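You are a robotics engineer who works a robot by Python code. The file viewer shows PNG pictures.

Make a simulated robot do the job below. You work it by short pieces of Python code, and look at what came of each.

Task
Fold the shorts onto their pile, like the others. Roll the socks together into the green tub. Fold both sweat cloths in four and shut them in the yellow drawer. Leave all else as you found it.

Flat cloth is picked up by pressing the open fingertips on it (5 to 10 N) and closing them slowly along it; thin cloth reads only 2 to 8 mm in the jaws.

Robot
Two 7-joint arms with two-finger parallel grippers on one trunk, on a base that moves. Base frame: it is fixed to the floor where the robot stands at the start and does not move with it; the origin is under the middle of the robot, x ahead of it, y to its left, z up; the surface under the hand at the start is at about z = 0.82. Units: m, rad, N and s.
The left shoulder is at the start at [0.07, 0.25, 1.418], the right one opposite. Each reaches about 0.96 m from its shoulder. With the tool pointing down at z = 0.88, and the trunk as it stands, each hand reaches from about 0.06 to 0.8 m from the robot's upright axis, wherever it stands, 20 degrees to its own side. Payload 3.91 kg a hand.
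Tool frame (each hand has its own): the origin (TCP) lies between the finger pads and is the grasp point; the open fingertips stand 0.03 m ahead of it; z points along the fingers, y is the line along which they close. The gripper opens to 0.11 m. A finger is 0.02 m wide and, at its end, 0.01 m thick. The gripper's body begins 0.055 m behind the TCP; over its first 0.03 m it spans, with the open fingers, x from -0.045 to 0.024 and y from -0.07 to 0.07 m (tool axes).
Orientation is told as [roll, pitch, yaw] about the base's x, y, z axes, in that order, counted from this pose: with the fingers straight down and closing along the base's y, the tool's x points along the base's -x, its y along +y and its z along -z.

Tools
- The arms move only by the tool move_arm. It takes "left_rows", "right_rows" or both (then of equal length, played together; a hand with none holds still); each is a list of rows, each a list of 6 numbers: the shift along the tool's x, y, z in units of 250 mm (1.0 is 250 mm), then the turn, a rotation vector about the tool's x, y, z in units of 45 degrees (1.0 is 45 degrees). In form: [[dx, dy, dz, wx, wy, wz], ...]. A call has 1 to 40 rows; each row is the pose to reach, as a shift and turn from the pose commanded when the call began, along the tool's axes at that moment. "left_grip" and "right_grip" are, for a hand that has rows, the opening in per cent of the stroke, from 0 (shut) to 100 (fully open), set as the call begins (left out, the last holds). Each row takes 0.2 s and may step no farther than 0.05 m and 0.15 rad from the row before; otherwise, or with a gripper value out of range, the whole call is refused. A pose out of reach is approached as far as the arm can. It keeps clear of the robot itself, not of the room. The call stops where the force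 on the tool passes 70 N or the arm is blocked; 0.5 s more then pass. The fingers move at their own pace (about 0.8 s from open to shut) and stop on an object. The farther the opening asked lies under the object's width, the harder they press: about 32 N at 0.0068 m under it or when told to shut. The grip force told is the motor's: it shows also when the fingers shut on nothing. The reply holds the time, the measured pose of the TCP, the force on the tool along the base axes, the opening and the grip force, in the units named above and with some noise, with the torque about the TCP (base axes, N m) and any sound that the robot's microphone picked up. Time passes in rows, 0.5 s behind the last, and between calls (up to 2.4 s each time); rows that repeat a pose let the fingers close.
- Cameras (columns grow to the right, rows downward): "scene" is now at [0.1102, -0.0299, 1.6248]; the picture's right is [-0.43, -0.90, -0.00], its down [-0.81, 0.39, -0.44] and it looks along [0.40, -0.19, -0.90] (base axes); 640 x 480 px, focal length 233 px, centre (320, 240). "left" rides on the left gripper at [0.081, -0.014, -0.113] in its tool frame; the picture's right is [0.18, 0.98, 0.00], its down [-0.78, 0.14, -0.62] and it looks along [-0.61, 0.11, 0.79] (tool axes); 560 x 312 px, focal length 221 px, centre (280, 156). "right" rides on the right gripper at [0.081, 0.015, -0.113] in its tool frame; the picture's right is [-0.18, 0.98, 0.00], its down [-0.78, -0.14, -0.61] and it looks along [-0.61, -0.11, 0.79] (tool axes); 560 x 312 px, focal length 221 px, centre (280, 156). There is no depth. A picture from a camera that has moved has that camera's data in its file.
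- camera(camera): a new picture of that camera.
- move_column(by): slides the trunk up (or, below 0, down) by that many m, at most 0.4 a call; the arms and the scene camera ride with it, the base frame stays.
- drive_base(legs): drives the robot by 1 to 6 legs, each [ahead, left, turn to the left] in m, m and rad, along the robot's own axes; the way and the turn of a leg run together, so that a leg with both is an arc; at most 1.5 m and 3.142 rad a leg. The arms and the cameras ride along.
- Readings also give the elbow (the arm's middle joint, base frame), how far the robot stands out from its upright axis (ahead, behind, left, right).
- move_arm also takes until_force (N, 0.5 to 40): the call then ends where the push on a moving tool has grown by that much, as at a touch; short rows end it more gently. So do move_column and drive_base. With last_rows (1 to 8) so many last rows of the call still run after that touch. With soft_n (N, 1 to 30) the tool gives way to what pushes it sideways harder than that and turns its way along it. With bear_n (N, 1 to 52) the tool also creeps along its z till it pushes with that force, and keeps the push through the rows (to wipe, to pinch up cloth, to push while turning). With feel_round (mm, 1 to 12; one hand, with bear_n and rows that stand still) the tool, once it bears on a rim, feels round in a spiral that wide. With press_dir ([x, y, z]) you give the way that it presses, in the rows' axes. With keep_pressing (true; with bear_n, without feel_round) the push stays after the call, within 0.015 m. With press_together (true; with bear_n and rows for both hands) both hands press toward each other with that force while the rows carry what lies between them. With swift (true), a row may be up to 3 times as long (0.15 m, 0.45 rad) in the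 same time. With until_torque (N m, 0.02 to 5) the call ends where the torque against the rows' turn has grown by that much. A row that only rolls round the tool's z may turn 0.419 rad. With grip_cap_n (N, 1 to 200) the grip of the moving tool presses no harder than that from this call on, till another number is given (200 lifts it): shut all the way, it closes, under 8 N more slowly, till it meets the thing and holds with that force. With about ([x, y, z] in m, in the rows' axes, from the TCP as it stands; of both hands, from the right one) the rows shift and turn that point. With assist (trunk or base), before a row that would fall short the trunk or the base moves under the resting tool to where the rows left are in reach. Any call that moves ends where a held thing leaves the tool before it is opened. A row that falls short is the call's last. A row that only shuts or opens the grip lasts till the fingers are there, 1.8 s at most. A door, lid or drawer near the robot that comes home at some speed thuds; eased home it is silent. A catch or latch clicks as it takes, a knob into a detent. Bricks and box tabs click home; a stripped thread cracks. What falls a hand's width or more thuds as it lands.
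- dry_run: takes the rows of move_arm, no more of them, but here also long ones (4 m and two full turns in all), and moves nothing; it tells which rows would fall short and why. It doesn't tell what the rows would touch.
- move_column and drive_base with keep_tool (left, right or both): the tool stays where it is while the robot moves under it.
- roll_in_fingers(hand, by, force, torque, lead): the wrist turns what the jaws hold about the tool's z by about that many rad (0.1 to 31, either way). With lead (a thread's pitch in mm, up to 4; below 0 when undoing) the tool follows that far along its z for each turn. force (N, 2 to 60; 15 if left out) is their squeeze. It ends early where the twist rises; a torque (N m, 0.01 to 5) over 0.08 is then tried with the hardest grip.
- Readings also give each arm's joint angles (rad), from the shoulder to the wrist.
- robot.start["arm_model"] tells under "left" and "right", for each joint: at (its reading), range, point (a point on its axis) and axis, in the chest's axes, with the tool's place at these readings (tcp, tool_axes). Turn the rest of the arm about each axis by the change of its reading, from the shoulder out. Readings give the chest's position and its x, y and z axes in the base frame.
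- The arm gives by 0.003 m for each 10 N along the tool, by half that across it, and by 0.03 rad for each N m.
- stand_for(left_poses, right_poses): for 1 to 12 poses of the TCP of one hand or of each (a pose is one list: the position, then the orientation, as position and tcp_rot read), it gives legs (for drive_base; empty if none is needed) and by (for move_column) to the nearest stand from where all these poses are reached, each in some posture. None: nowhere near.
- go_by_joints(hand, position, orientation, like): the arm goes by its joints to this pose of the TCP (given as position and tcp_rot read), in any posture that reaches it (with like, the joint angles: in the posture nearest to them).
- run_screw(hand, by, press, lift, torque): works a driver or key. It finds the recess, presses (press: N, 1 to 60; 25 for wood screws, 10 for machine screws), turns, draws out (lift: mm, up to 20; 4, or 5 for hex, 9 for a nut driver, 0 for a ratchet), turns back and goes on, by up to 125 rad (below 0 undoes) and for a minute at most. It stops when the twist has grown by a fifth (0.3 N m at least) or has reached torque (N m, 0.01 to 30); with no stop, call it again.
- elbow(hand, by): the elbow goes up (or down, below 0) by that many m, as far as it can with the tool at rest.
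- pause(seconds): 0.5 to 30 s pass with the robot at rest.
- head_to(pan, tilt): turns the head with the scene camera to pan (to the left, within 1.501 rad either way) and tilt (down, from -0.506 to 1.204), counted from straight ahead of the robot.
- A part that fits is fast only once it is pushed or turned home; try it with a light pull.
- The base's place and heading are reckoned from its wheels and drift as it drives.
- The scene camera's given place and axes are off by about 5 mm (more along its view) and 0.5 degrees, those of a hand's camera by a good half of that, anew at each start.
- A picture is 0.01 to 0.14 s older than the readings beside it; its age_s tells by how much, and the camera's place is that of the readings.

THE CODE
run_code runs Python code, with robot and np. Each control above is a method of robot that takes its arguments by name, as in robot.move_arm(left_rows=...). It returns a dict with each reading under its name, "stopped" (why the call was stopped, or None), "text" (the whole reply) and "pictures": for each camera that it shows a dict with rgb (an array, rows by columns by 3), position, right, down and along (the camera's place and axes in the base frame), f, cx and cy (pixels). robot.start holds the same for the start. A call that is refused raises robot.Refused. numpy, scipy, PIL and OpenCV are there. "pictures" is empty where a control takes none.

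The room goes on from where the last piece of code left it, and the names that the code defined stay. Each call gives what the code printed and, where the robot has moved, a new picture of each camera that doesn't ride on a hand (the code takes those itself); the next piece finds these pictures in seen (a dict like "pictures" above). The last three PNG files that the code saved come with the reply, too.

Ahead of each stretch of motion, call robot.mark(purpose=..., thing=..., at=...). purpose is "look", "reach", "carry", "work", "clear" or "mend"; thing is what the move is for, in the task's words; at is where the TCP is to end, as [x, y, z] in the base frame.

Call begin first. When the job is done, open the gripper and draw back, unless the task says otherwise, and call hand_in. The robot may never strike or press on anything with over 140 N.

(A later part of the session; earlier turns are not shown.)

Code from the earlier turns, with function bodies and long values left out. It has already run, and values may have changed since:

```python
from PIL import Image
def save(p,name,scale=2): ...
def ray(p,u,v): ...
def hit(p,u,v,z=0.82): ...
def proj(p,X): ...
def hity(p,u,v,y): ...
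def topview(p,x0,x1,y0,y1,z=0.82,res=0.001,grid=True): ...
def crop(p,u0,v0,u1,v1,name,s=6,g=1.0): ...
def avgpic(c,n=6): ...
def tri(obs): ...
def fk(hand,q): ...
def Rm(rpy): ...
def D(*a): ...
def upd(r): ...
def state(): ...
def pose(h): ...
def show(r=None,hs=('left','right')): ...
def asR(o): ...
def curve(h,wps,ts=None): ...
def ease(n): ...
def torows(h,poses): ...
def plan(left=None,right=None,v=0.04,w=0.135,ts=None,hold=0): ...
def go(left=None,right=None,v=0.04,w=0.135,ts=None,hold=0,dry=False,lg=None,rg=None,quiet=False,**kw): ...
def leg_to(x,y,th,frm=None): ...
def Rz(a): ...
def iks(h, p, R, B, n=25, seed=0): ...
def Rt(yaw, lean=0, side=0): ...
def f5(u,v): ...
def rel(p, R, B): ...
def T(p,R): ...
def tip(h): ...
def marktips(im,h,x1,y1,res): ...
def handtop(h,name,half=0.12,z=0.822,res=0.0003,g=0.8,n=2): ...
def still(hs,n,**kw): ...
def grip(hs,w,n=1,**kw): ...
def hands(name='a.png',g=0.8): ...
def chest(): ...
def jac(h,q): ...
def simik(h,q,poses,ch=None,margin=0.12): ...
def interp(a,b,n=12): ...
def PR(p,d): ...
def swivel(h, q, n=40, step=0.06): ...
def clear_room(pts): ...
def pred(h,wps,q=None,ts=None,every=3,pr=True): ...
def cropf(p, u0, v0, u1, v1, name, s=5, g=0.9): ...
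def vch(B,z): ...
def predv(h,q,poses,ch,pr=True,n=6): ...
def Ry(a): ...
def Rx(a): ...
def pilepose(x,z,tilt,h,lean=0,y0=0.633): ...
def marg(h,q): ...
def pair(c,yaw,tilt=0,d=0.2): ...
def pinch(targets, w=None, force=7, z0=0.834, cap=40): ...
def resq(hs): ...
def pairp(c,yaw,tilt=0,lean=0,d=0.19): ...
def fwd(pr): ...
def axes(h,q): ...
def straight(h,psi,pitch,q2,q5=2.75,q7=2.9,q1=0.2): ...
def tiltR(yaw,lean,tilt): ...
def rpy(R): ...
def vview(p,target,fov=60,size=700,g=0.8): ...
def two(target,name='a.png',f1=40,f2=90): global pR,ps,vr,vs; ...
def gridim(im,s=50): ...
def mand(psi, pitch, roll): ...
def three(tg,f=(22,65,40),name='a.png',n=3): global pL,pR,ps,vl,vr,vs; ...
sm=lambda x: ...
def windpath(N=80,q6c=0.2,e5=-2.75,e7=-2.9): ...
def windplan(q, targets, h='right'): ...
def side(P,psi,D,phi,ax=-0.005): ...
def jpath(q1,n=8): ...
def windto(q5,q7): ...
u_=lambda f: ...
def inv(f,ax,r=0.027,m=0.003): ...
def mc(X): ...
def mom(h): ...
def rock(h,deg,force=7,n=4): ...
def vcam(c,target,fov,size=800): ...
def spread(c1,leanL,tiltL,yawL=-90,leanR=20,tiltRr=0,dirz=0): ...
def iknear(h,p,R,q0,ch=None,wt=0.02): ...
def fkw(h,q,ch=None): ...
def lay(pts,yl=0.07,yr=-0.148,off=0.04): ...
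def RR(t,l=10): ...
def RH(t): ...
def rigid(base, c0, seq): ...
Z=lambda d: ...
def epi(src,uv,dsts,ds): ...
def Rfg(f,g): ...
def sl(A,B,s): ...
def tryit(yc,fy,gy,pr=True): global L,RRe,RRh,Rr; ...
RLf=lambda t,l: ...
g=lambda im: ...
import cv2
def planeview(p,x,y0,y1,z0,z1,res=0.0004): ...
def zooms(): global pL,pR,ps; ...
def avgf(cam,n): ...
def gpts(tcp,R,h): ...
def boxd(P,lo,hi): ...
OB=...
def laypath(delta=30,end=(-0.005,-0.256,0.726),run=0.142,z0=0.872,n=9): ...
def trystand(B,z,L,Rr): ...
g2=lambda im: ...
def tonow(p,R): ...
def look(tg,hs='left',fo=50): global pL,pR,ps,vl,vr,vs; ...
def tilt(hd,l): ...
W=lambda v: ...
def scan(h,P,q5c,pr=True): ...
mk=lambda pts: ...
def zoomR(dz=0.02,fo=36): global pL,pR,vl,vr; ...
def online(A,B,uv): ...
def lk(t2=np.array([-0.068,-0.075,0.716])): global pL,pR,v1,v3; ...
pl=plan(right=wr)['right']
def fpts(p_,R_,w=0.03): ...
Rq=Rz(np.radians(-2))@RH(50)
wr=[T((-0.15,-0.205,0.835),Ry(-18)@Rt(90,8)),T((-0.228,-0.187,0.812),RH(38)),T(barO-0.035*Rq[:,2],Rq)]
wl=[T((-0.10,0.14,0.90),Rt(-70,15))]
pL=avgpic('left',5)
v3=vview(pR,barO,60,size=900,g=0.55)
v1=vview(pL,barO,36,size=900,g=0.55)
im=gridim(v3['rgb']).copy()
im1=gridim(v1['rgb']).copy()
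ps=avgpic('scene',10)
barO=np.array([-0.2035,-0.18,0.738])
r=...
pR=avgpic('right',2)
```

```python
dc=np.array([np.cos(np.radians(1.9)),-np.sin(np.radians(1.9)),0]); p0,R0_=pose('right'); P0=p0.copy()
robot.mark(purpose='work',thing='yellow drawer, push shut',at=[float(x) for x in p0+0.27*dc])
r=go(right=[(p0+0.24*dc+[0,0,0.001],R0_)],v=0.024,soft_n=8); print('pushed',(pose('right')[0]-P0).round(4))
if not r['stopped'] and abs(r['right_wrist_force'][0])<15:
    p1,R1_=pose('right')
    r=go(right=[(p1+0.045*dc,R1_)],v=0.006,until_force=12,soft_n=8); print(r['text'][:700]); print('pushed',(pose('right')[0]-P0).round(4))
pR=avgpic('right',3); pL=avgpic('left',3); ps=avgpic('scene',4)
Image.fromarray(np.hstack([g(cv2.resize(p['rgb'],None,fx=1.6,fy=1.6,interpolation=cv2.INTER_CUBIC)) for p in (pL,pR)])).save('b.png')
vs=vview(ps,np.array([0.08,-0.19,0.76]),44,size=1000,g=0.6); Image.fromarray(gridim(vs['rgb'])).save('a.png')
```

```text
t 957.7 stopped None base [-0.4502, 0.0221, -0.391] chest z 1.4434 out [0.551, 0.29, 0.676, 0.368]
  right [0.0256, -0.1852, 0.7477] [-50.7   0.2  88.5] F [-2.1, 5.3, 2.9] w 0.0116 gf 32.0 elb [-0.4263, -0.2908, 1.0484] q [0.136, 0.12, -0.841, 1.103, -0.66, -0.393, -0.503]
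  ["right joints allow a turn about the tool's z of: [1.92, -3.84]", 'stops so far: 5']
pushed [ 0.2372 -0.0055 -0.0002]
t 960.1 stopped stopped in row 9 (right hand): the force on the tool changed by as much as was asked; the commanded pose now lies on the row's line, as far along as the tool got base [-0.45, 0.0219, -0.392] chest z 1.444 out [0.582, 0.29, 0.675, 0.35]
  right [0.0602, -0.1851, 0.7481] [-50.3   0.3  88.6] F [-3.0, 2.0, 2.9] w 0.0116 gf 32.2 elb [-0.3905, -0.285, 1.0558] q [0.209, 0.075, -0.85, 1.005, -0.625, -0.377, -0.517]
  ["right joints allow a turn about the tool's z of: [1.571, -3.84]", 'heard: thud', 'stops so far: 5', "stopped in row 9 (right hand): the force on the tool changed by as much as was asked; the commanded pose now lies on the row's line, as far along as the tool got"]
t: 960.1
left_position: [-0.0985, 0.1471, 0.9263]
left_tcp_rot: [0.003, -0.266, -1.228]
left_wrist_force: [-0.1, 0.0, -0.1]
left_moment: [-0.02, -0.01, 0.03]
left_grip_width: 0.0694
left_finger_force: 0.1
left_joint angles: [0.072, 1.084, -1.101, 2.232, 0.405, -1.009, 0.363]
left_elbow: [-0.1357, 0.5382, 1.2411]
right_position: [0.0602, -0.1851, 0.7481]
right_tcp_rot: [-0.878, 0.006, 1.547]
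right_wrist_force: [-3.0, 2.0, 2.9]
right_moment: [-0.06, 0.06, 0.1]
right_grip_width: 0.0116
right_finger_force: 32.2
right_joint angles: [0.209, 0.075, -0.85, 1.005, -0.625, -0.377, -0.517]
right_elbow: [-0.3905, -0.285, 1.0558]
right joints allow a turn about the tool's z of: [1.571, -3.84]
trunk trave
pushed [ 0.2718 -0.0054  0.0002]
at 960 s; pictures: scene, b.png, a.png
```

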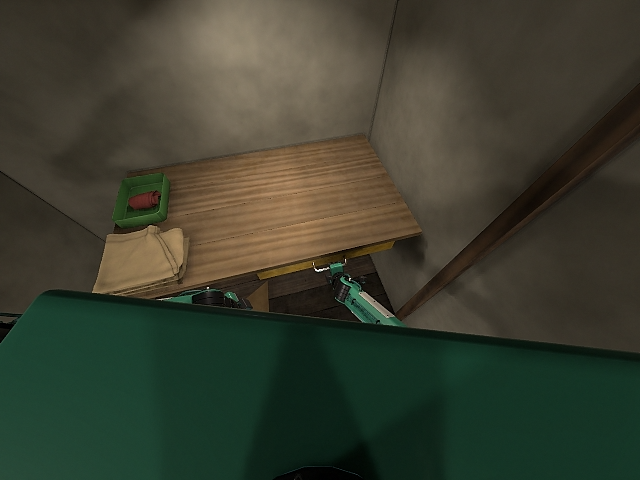

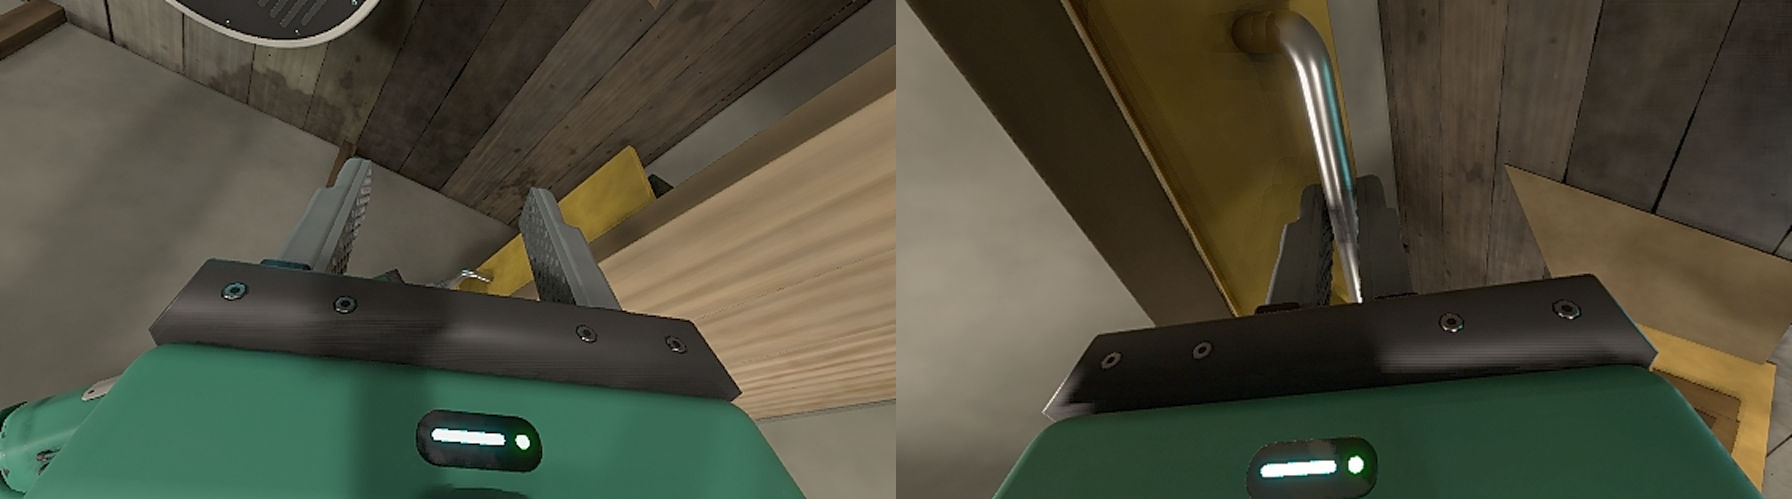

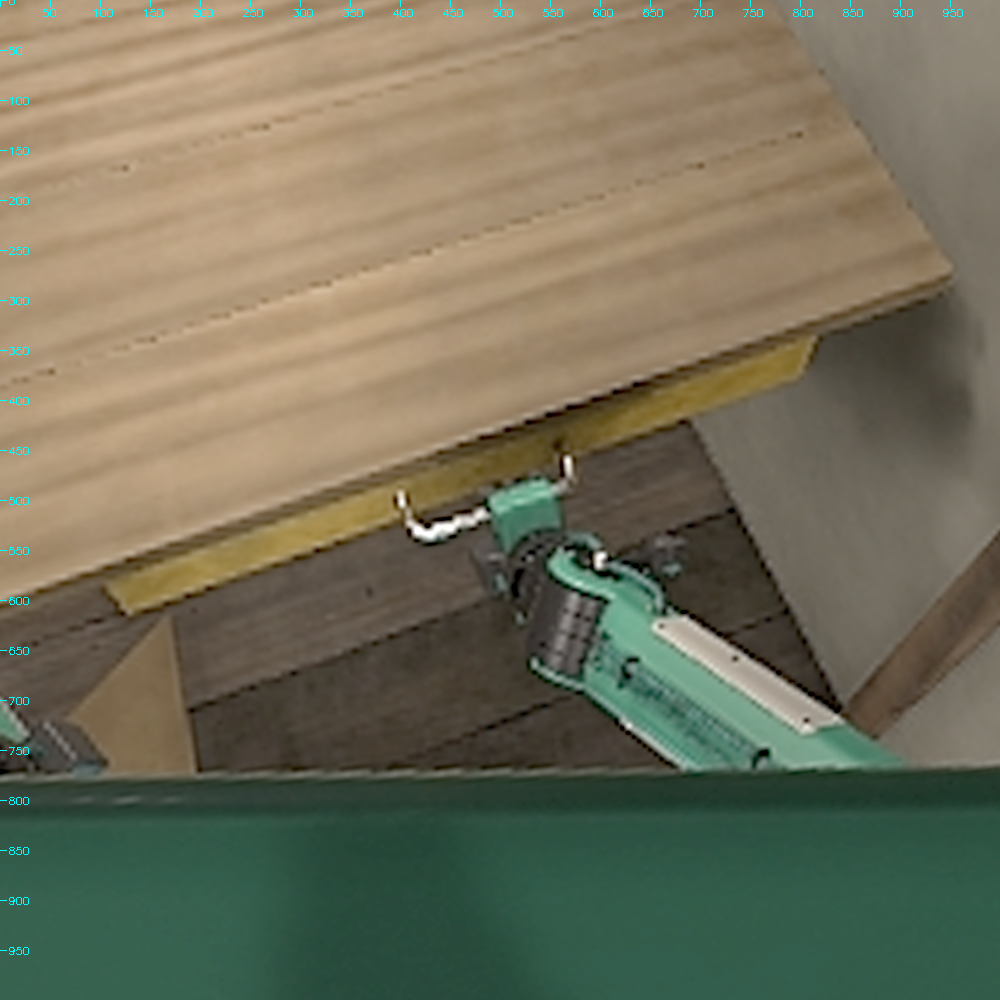

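```python
t0=tip('right'); p0,R0_=pose('right'); pRc=avgpic('right',4); pLc=avgpic('left',6)
wr=[T(t0-0.04*R0_[:,2],R0_),T((-0.04,-0.20,0.81),RH(44)),T((-0.08,-0.22,0.88),RH(30))]
o=pred('right',wr,every=3)
robot.mark(purpose='clear',thing='yellow drawer',at=[float(x) for x in wr[-1][0]])
r=grip(('right',),0.032,n=1); show(r,['right'])
if r['right_grip_width']>0.025:
    r=go(right=wr,v=0.035)
pR=avgpic('right',4); pL=avgpic('left',6); ps=avgpic('scene',10)
a=vview(pLc,np.array([0.10,0.0,0.75]),40,size=700,g=0.55); b=vview(pL,np.array([0.10,0.0,0.75]),40,size=700,g=0.55)
Image.fromarray(np.hstack([gridim(a['rgb']),gridim(b['rgb'])])).save('b.png')
v_=[vview(ps,np.array(t),f,size=700,g=0.6) for t,f in (((0.10,-0.19,0.76),40),((0.30,0.52,0.85),24),((0.60,0.55,0.84),17))]
Image.fromarray(np.hstack([gridim(v['rgb']) for v in v_])).save('a.png')
```

```text
right [ 0.047 -0.184  0.76 ] q [ 0.19  0.11 -0.87  1.09 -0.58 -0.42 -0.54] elb [-0.41 -0.29  1.06] gap 0.262 err 0.000 0.000
   right [-0.043 -0.195  0.815] q [ 0.08  0.36 -0.96  1.54 -0.34 -0.67 -0.68] elb [-0.49 -0.36  1.07] gap 0.191 err 0.000 0.000
   right [-0.091 -0.216  0.892] q [ 0.13  0.53 -1.    1.89  0.02 -1.06 -0.83] elb [-0.49 -0.43  1.1 ] gap 0.128 err 0.000 0.000
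   right [-0.095 -0.22   0.906] q [ 0.15  0.54 -1.    1.93  0.08 -1.13 -0.85] elb [-0.49 -0.43  1.1 ] gap 0.121 err 0.000 0.000
t 961.7 stopped None base [-0.4503, 0.022, -0.392] chest z 1.444 out [0.588, 0.29, 0.675, 0.351]
  right [0.0598, -0.1851, 0.7482] [-50.2   0.4  88.7] F [0.0, -1.1, 0.1] w 0.0316 gf 0.1 elb [-0.3945, -0.2866, 1.0558] q [0.209, 0.075, -0.852, 1.007, -0.623, -0.379, -0.518]
  ["right joints allow a turn about the tool's z of: [1.571, -3.84]", 'stops so far: 5']
t 964.0 stopped None base [-0.4502, 0.022, -0.392] chest z 1.4424 out [0.456, 0.29, 0.675, 0.522]
  right [-0.0957, -0.2196, 0.9051] [-30.1  -0.3  89.7] F [0.2, 0.0, -0.5] w 0.0316 gf 0.2 elb [-0.4942, -0.4315, 1.0967] q [0.136, 0.538, -0.99, 1.937, 0.07, -1.133, -0.85]
  ["right joints allow a turn about the tool's z of: [2.443, -3.491]", 'stops so far: 5']
at 964 s; pictures: scene, b.png
```

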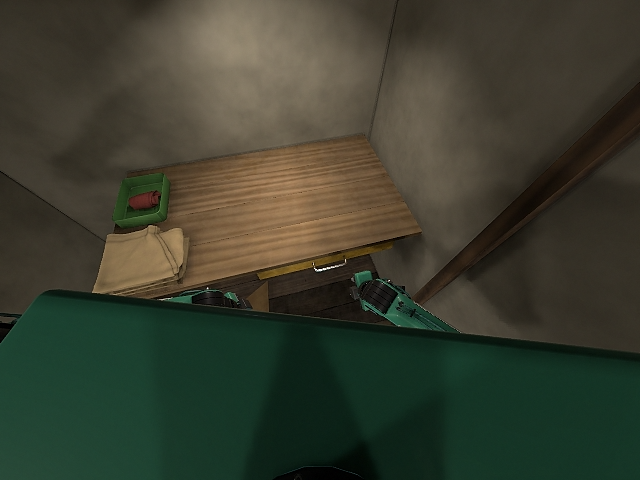

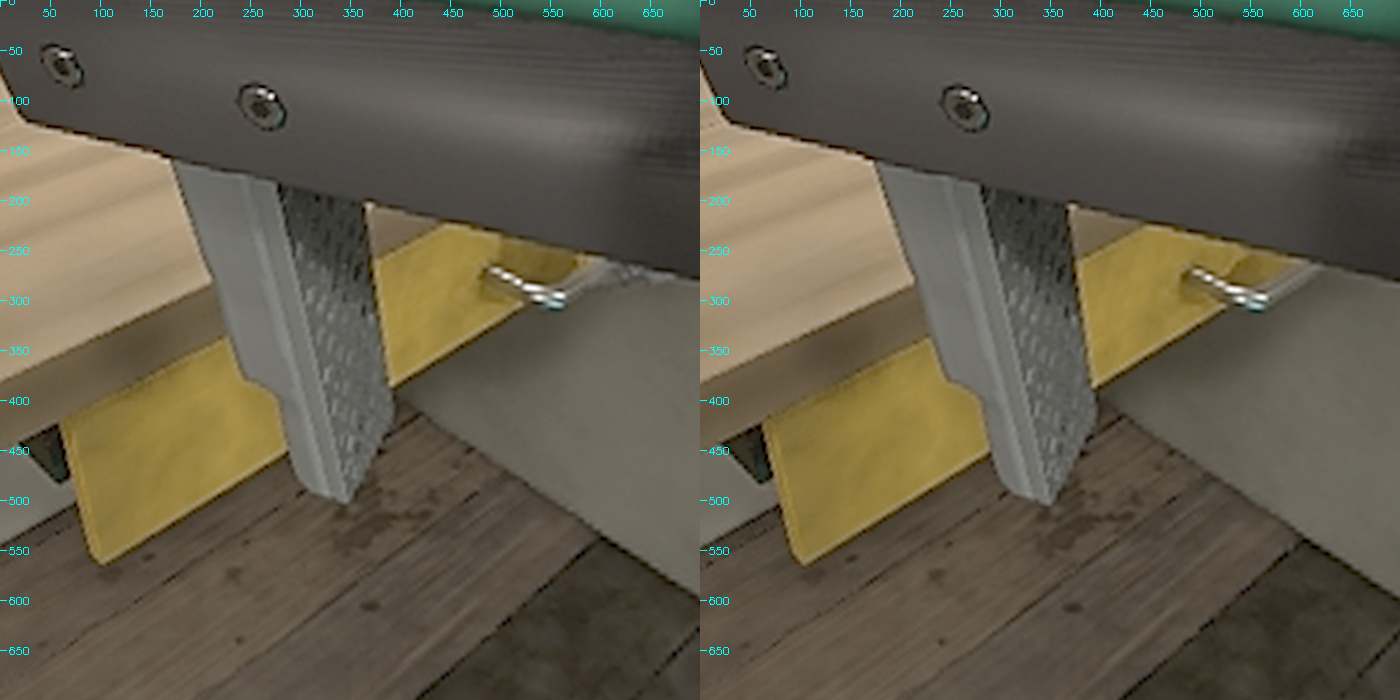

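```python
ps=avgpic('scene',14)
v_=[vview(ps,np.array(t),f,size=700,g=0.6) for t,f in (((0.30,0.52,0.85),26),((0.60,0.55,0.84),17))]
Image.fromarray(np.hstack([gridim(v['rgb']) for v in v_])).save('d.png')
p0_=robot.start['pictures']['scene']
Image.fromarray(np.vstack([g(topview(p0_,0.0,0.9,-0.7,0.8,z=0.83,res=0.0013)),g(topview(ps,0.0,0.9,-0.7,0.8,z=0.83,res=0.0013))])).save('e.png')
```

```text
at 964 s; pictures: d.png, e.png
```

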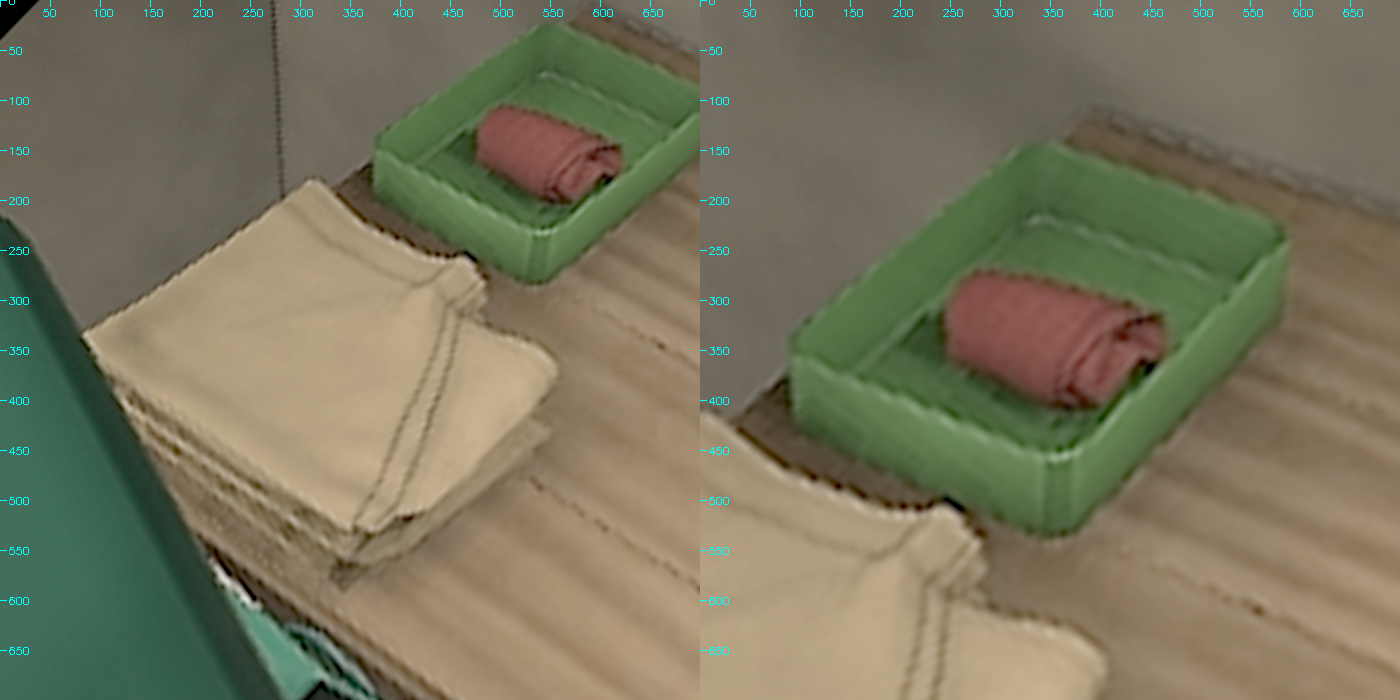

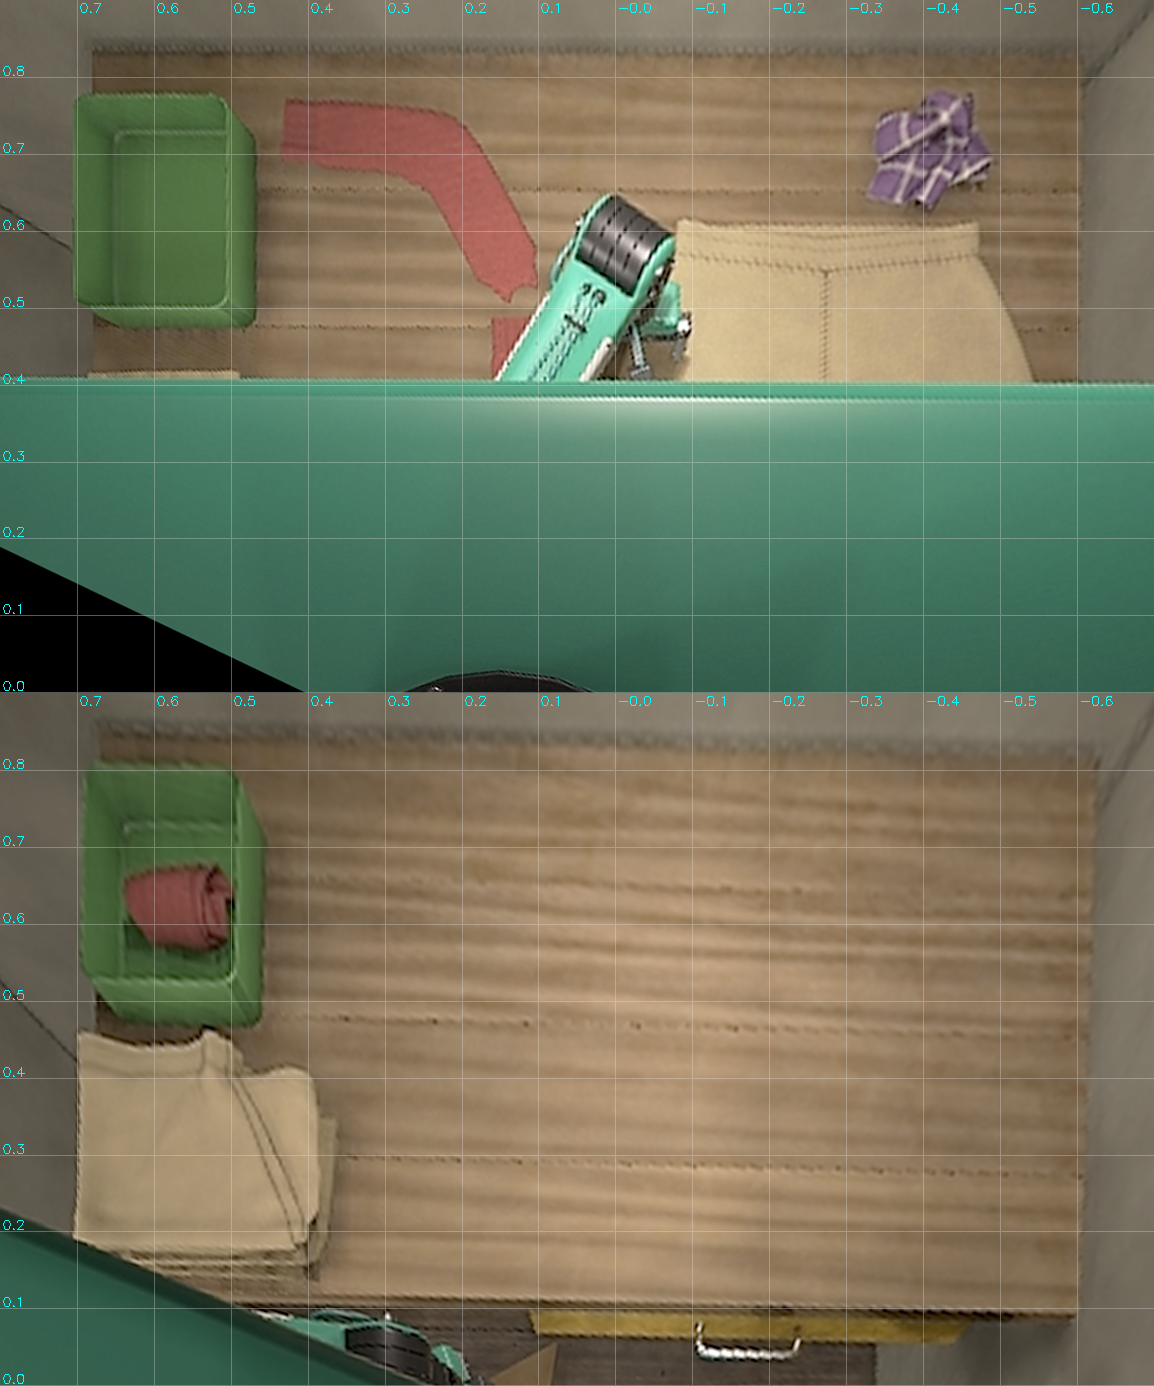

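Request:
hand_in()

```text
Handed in.
```

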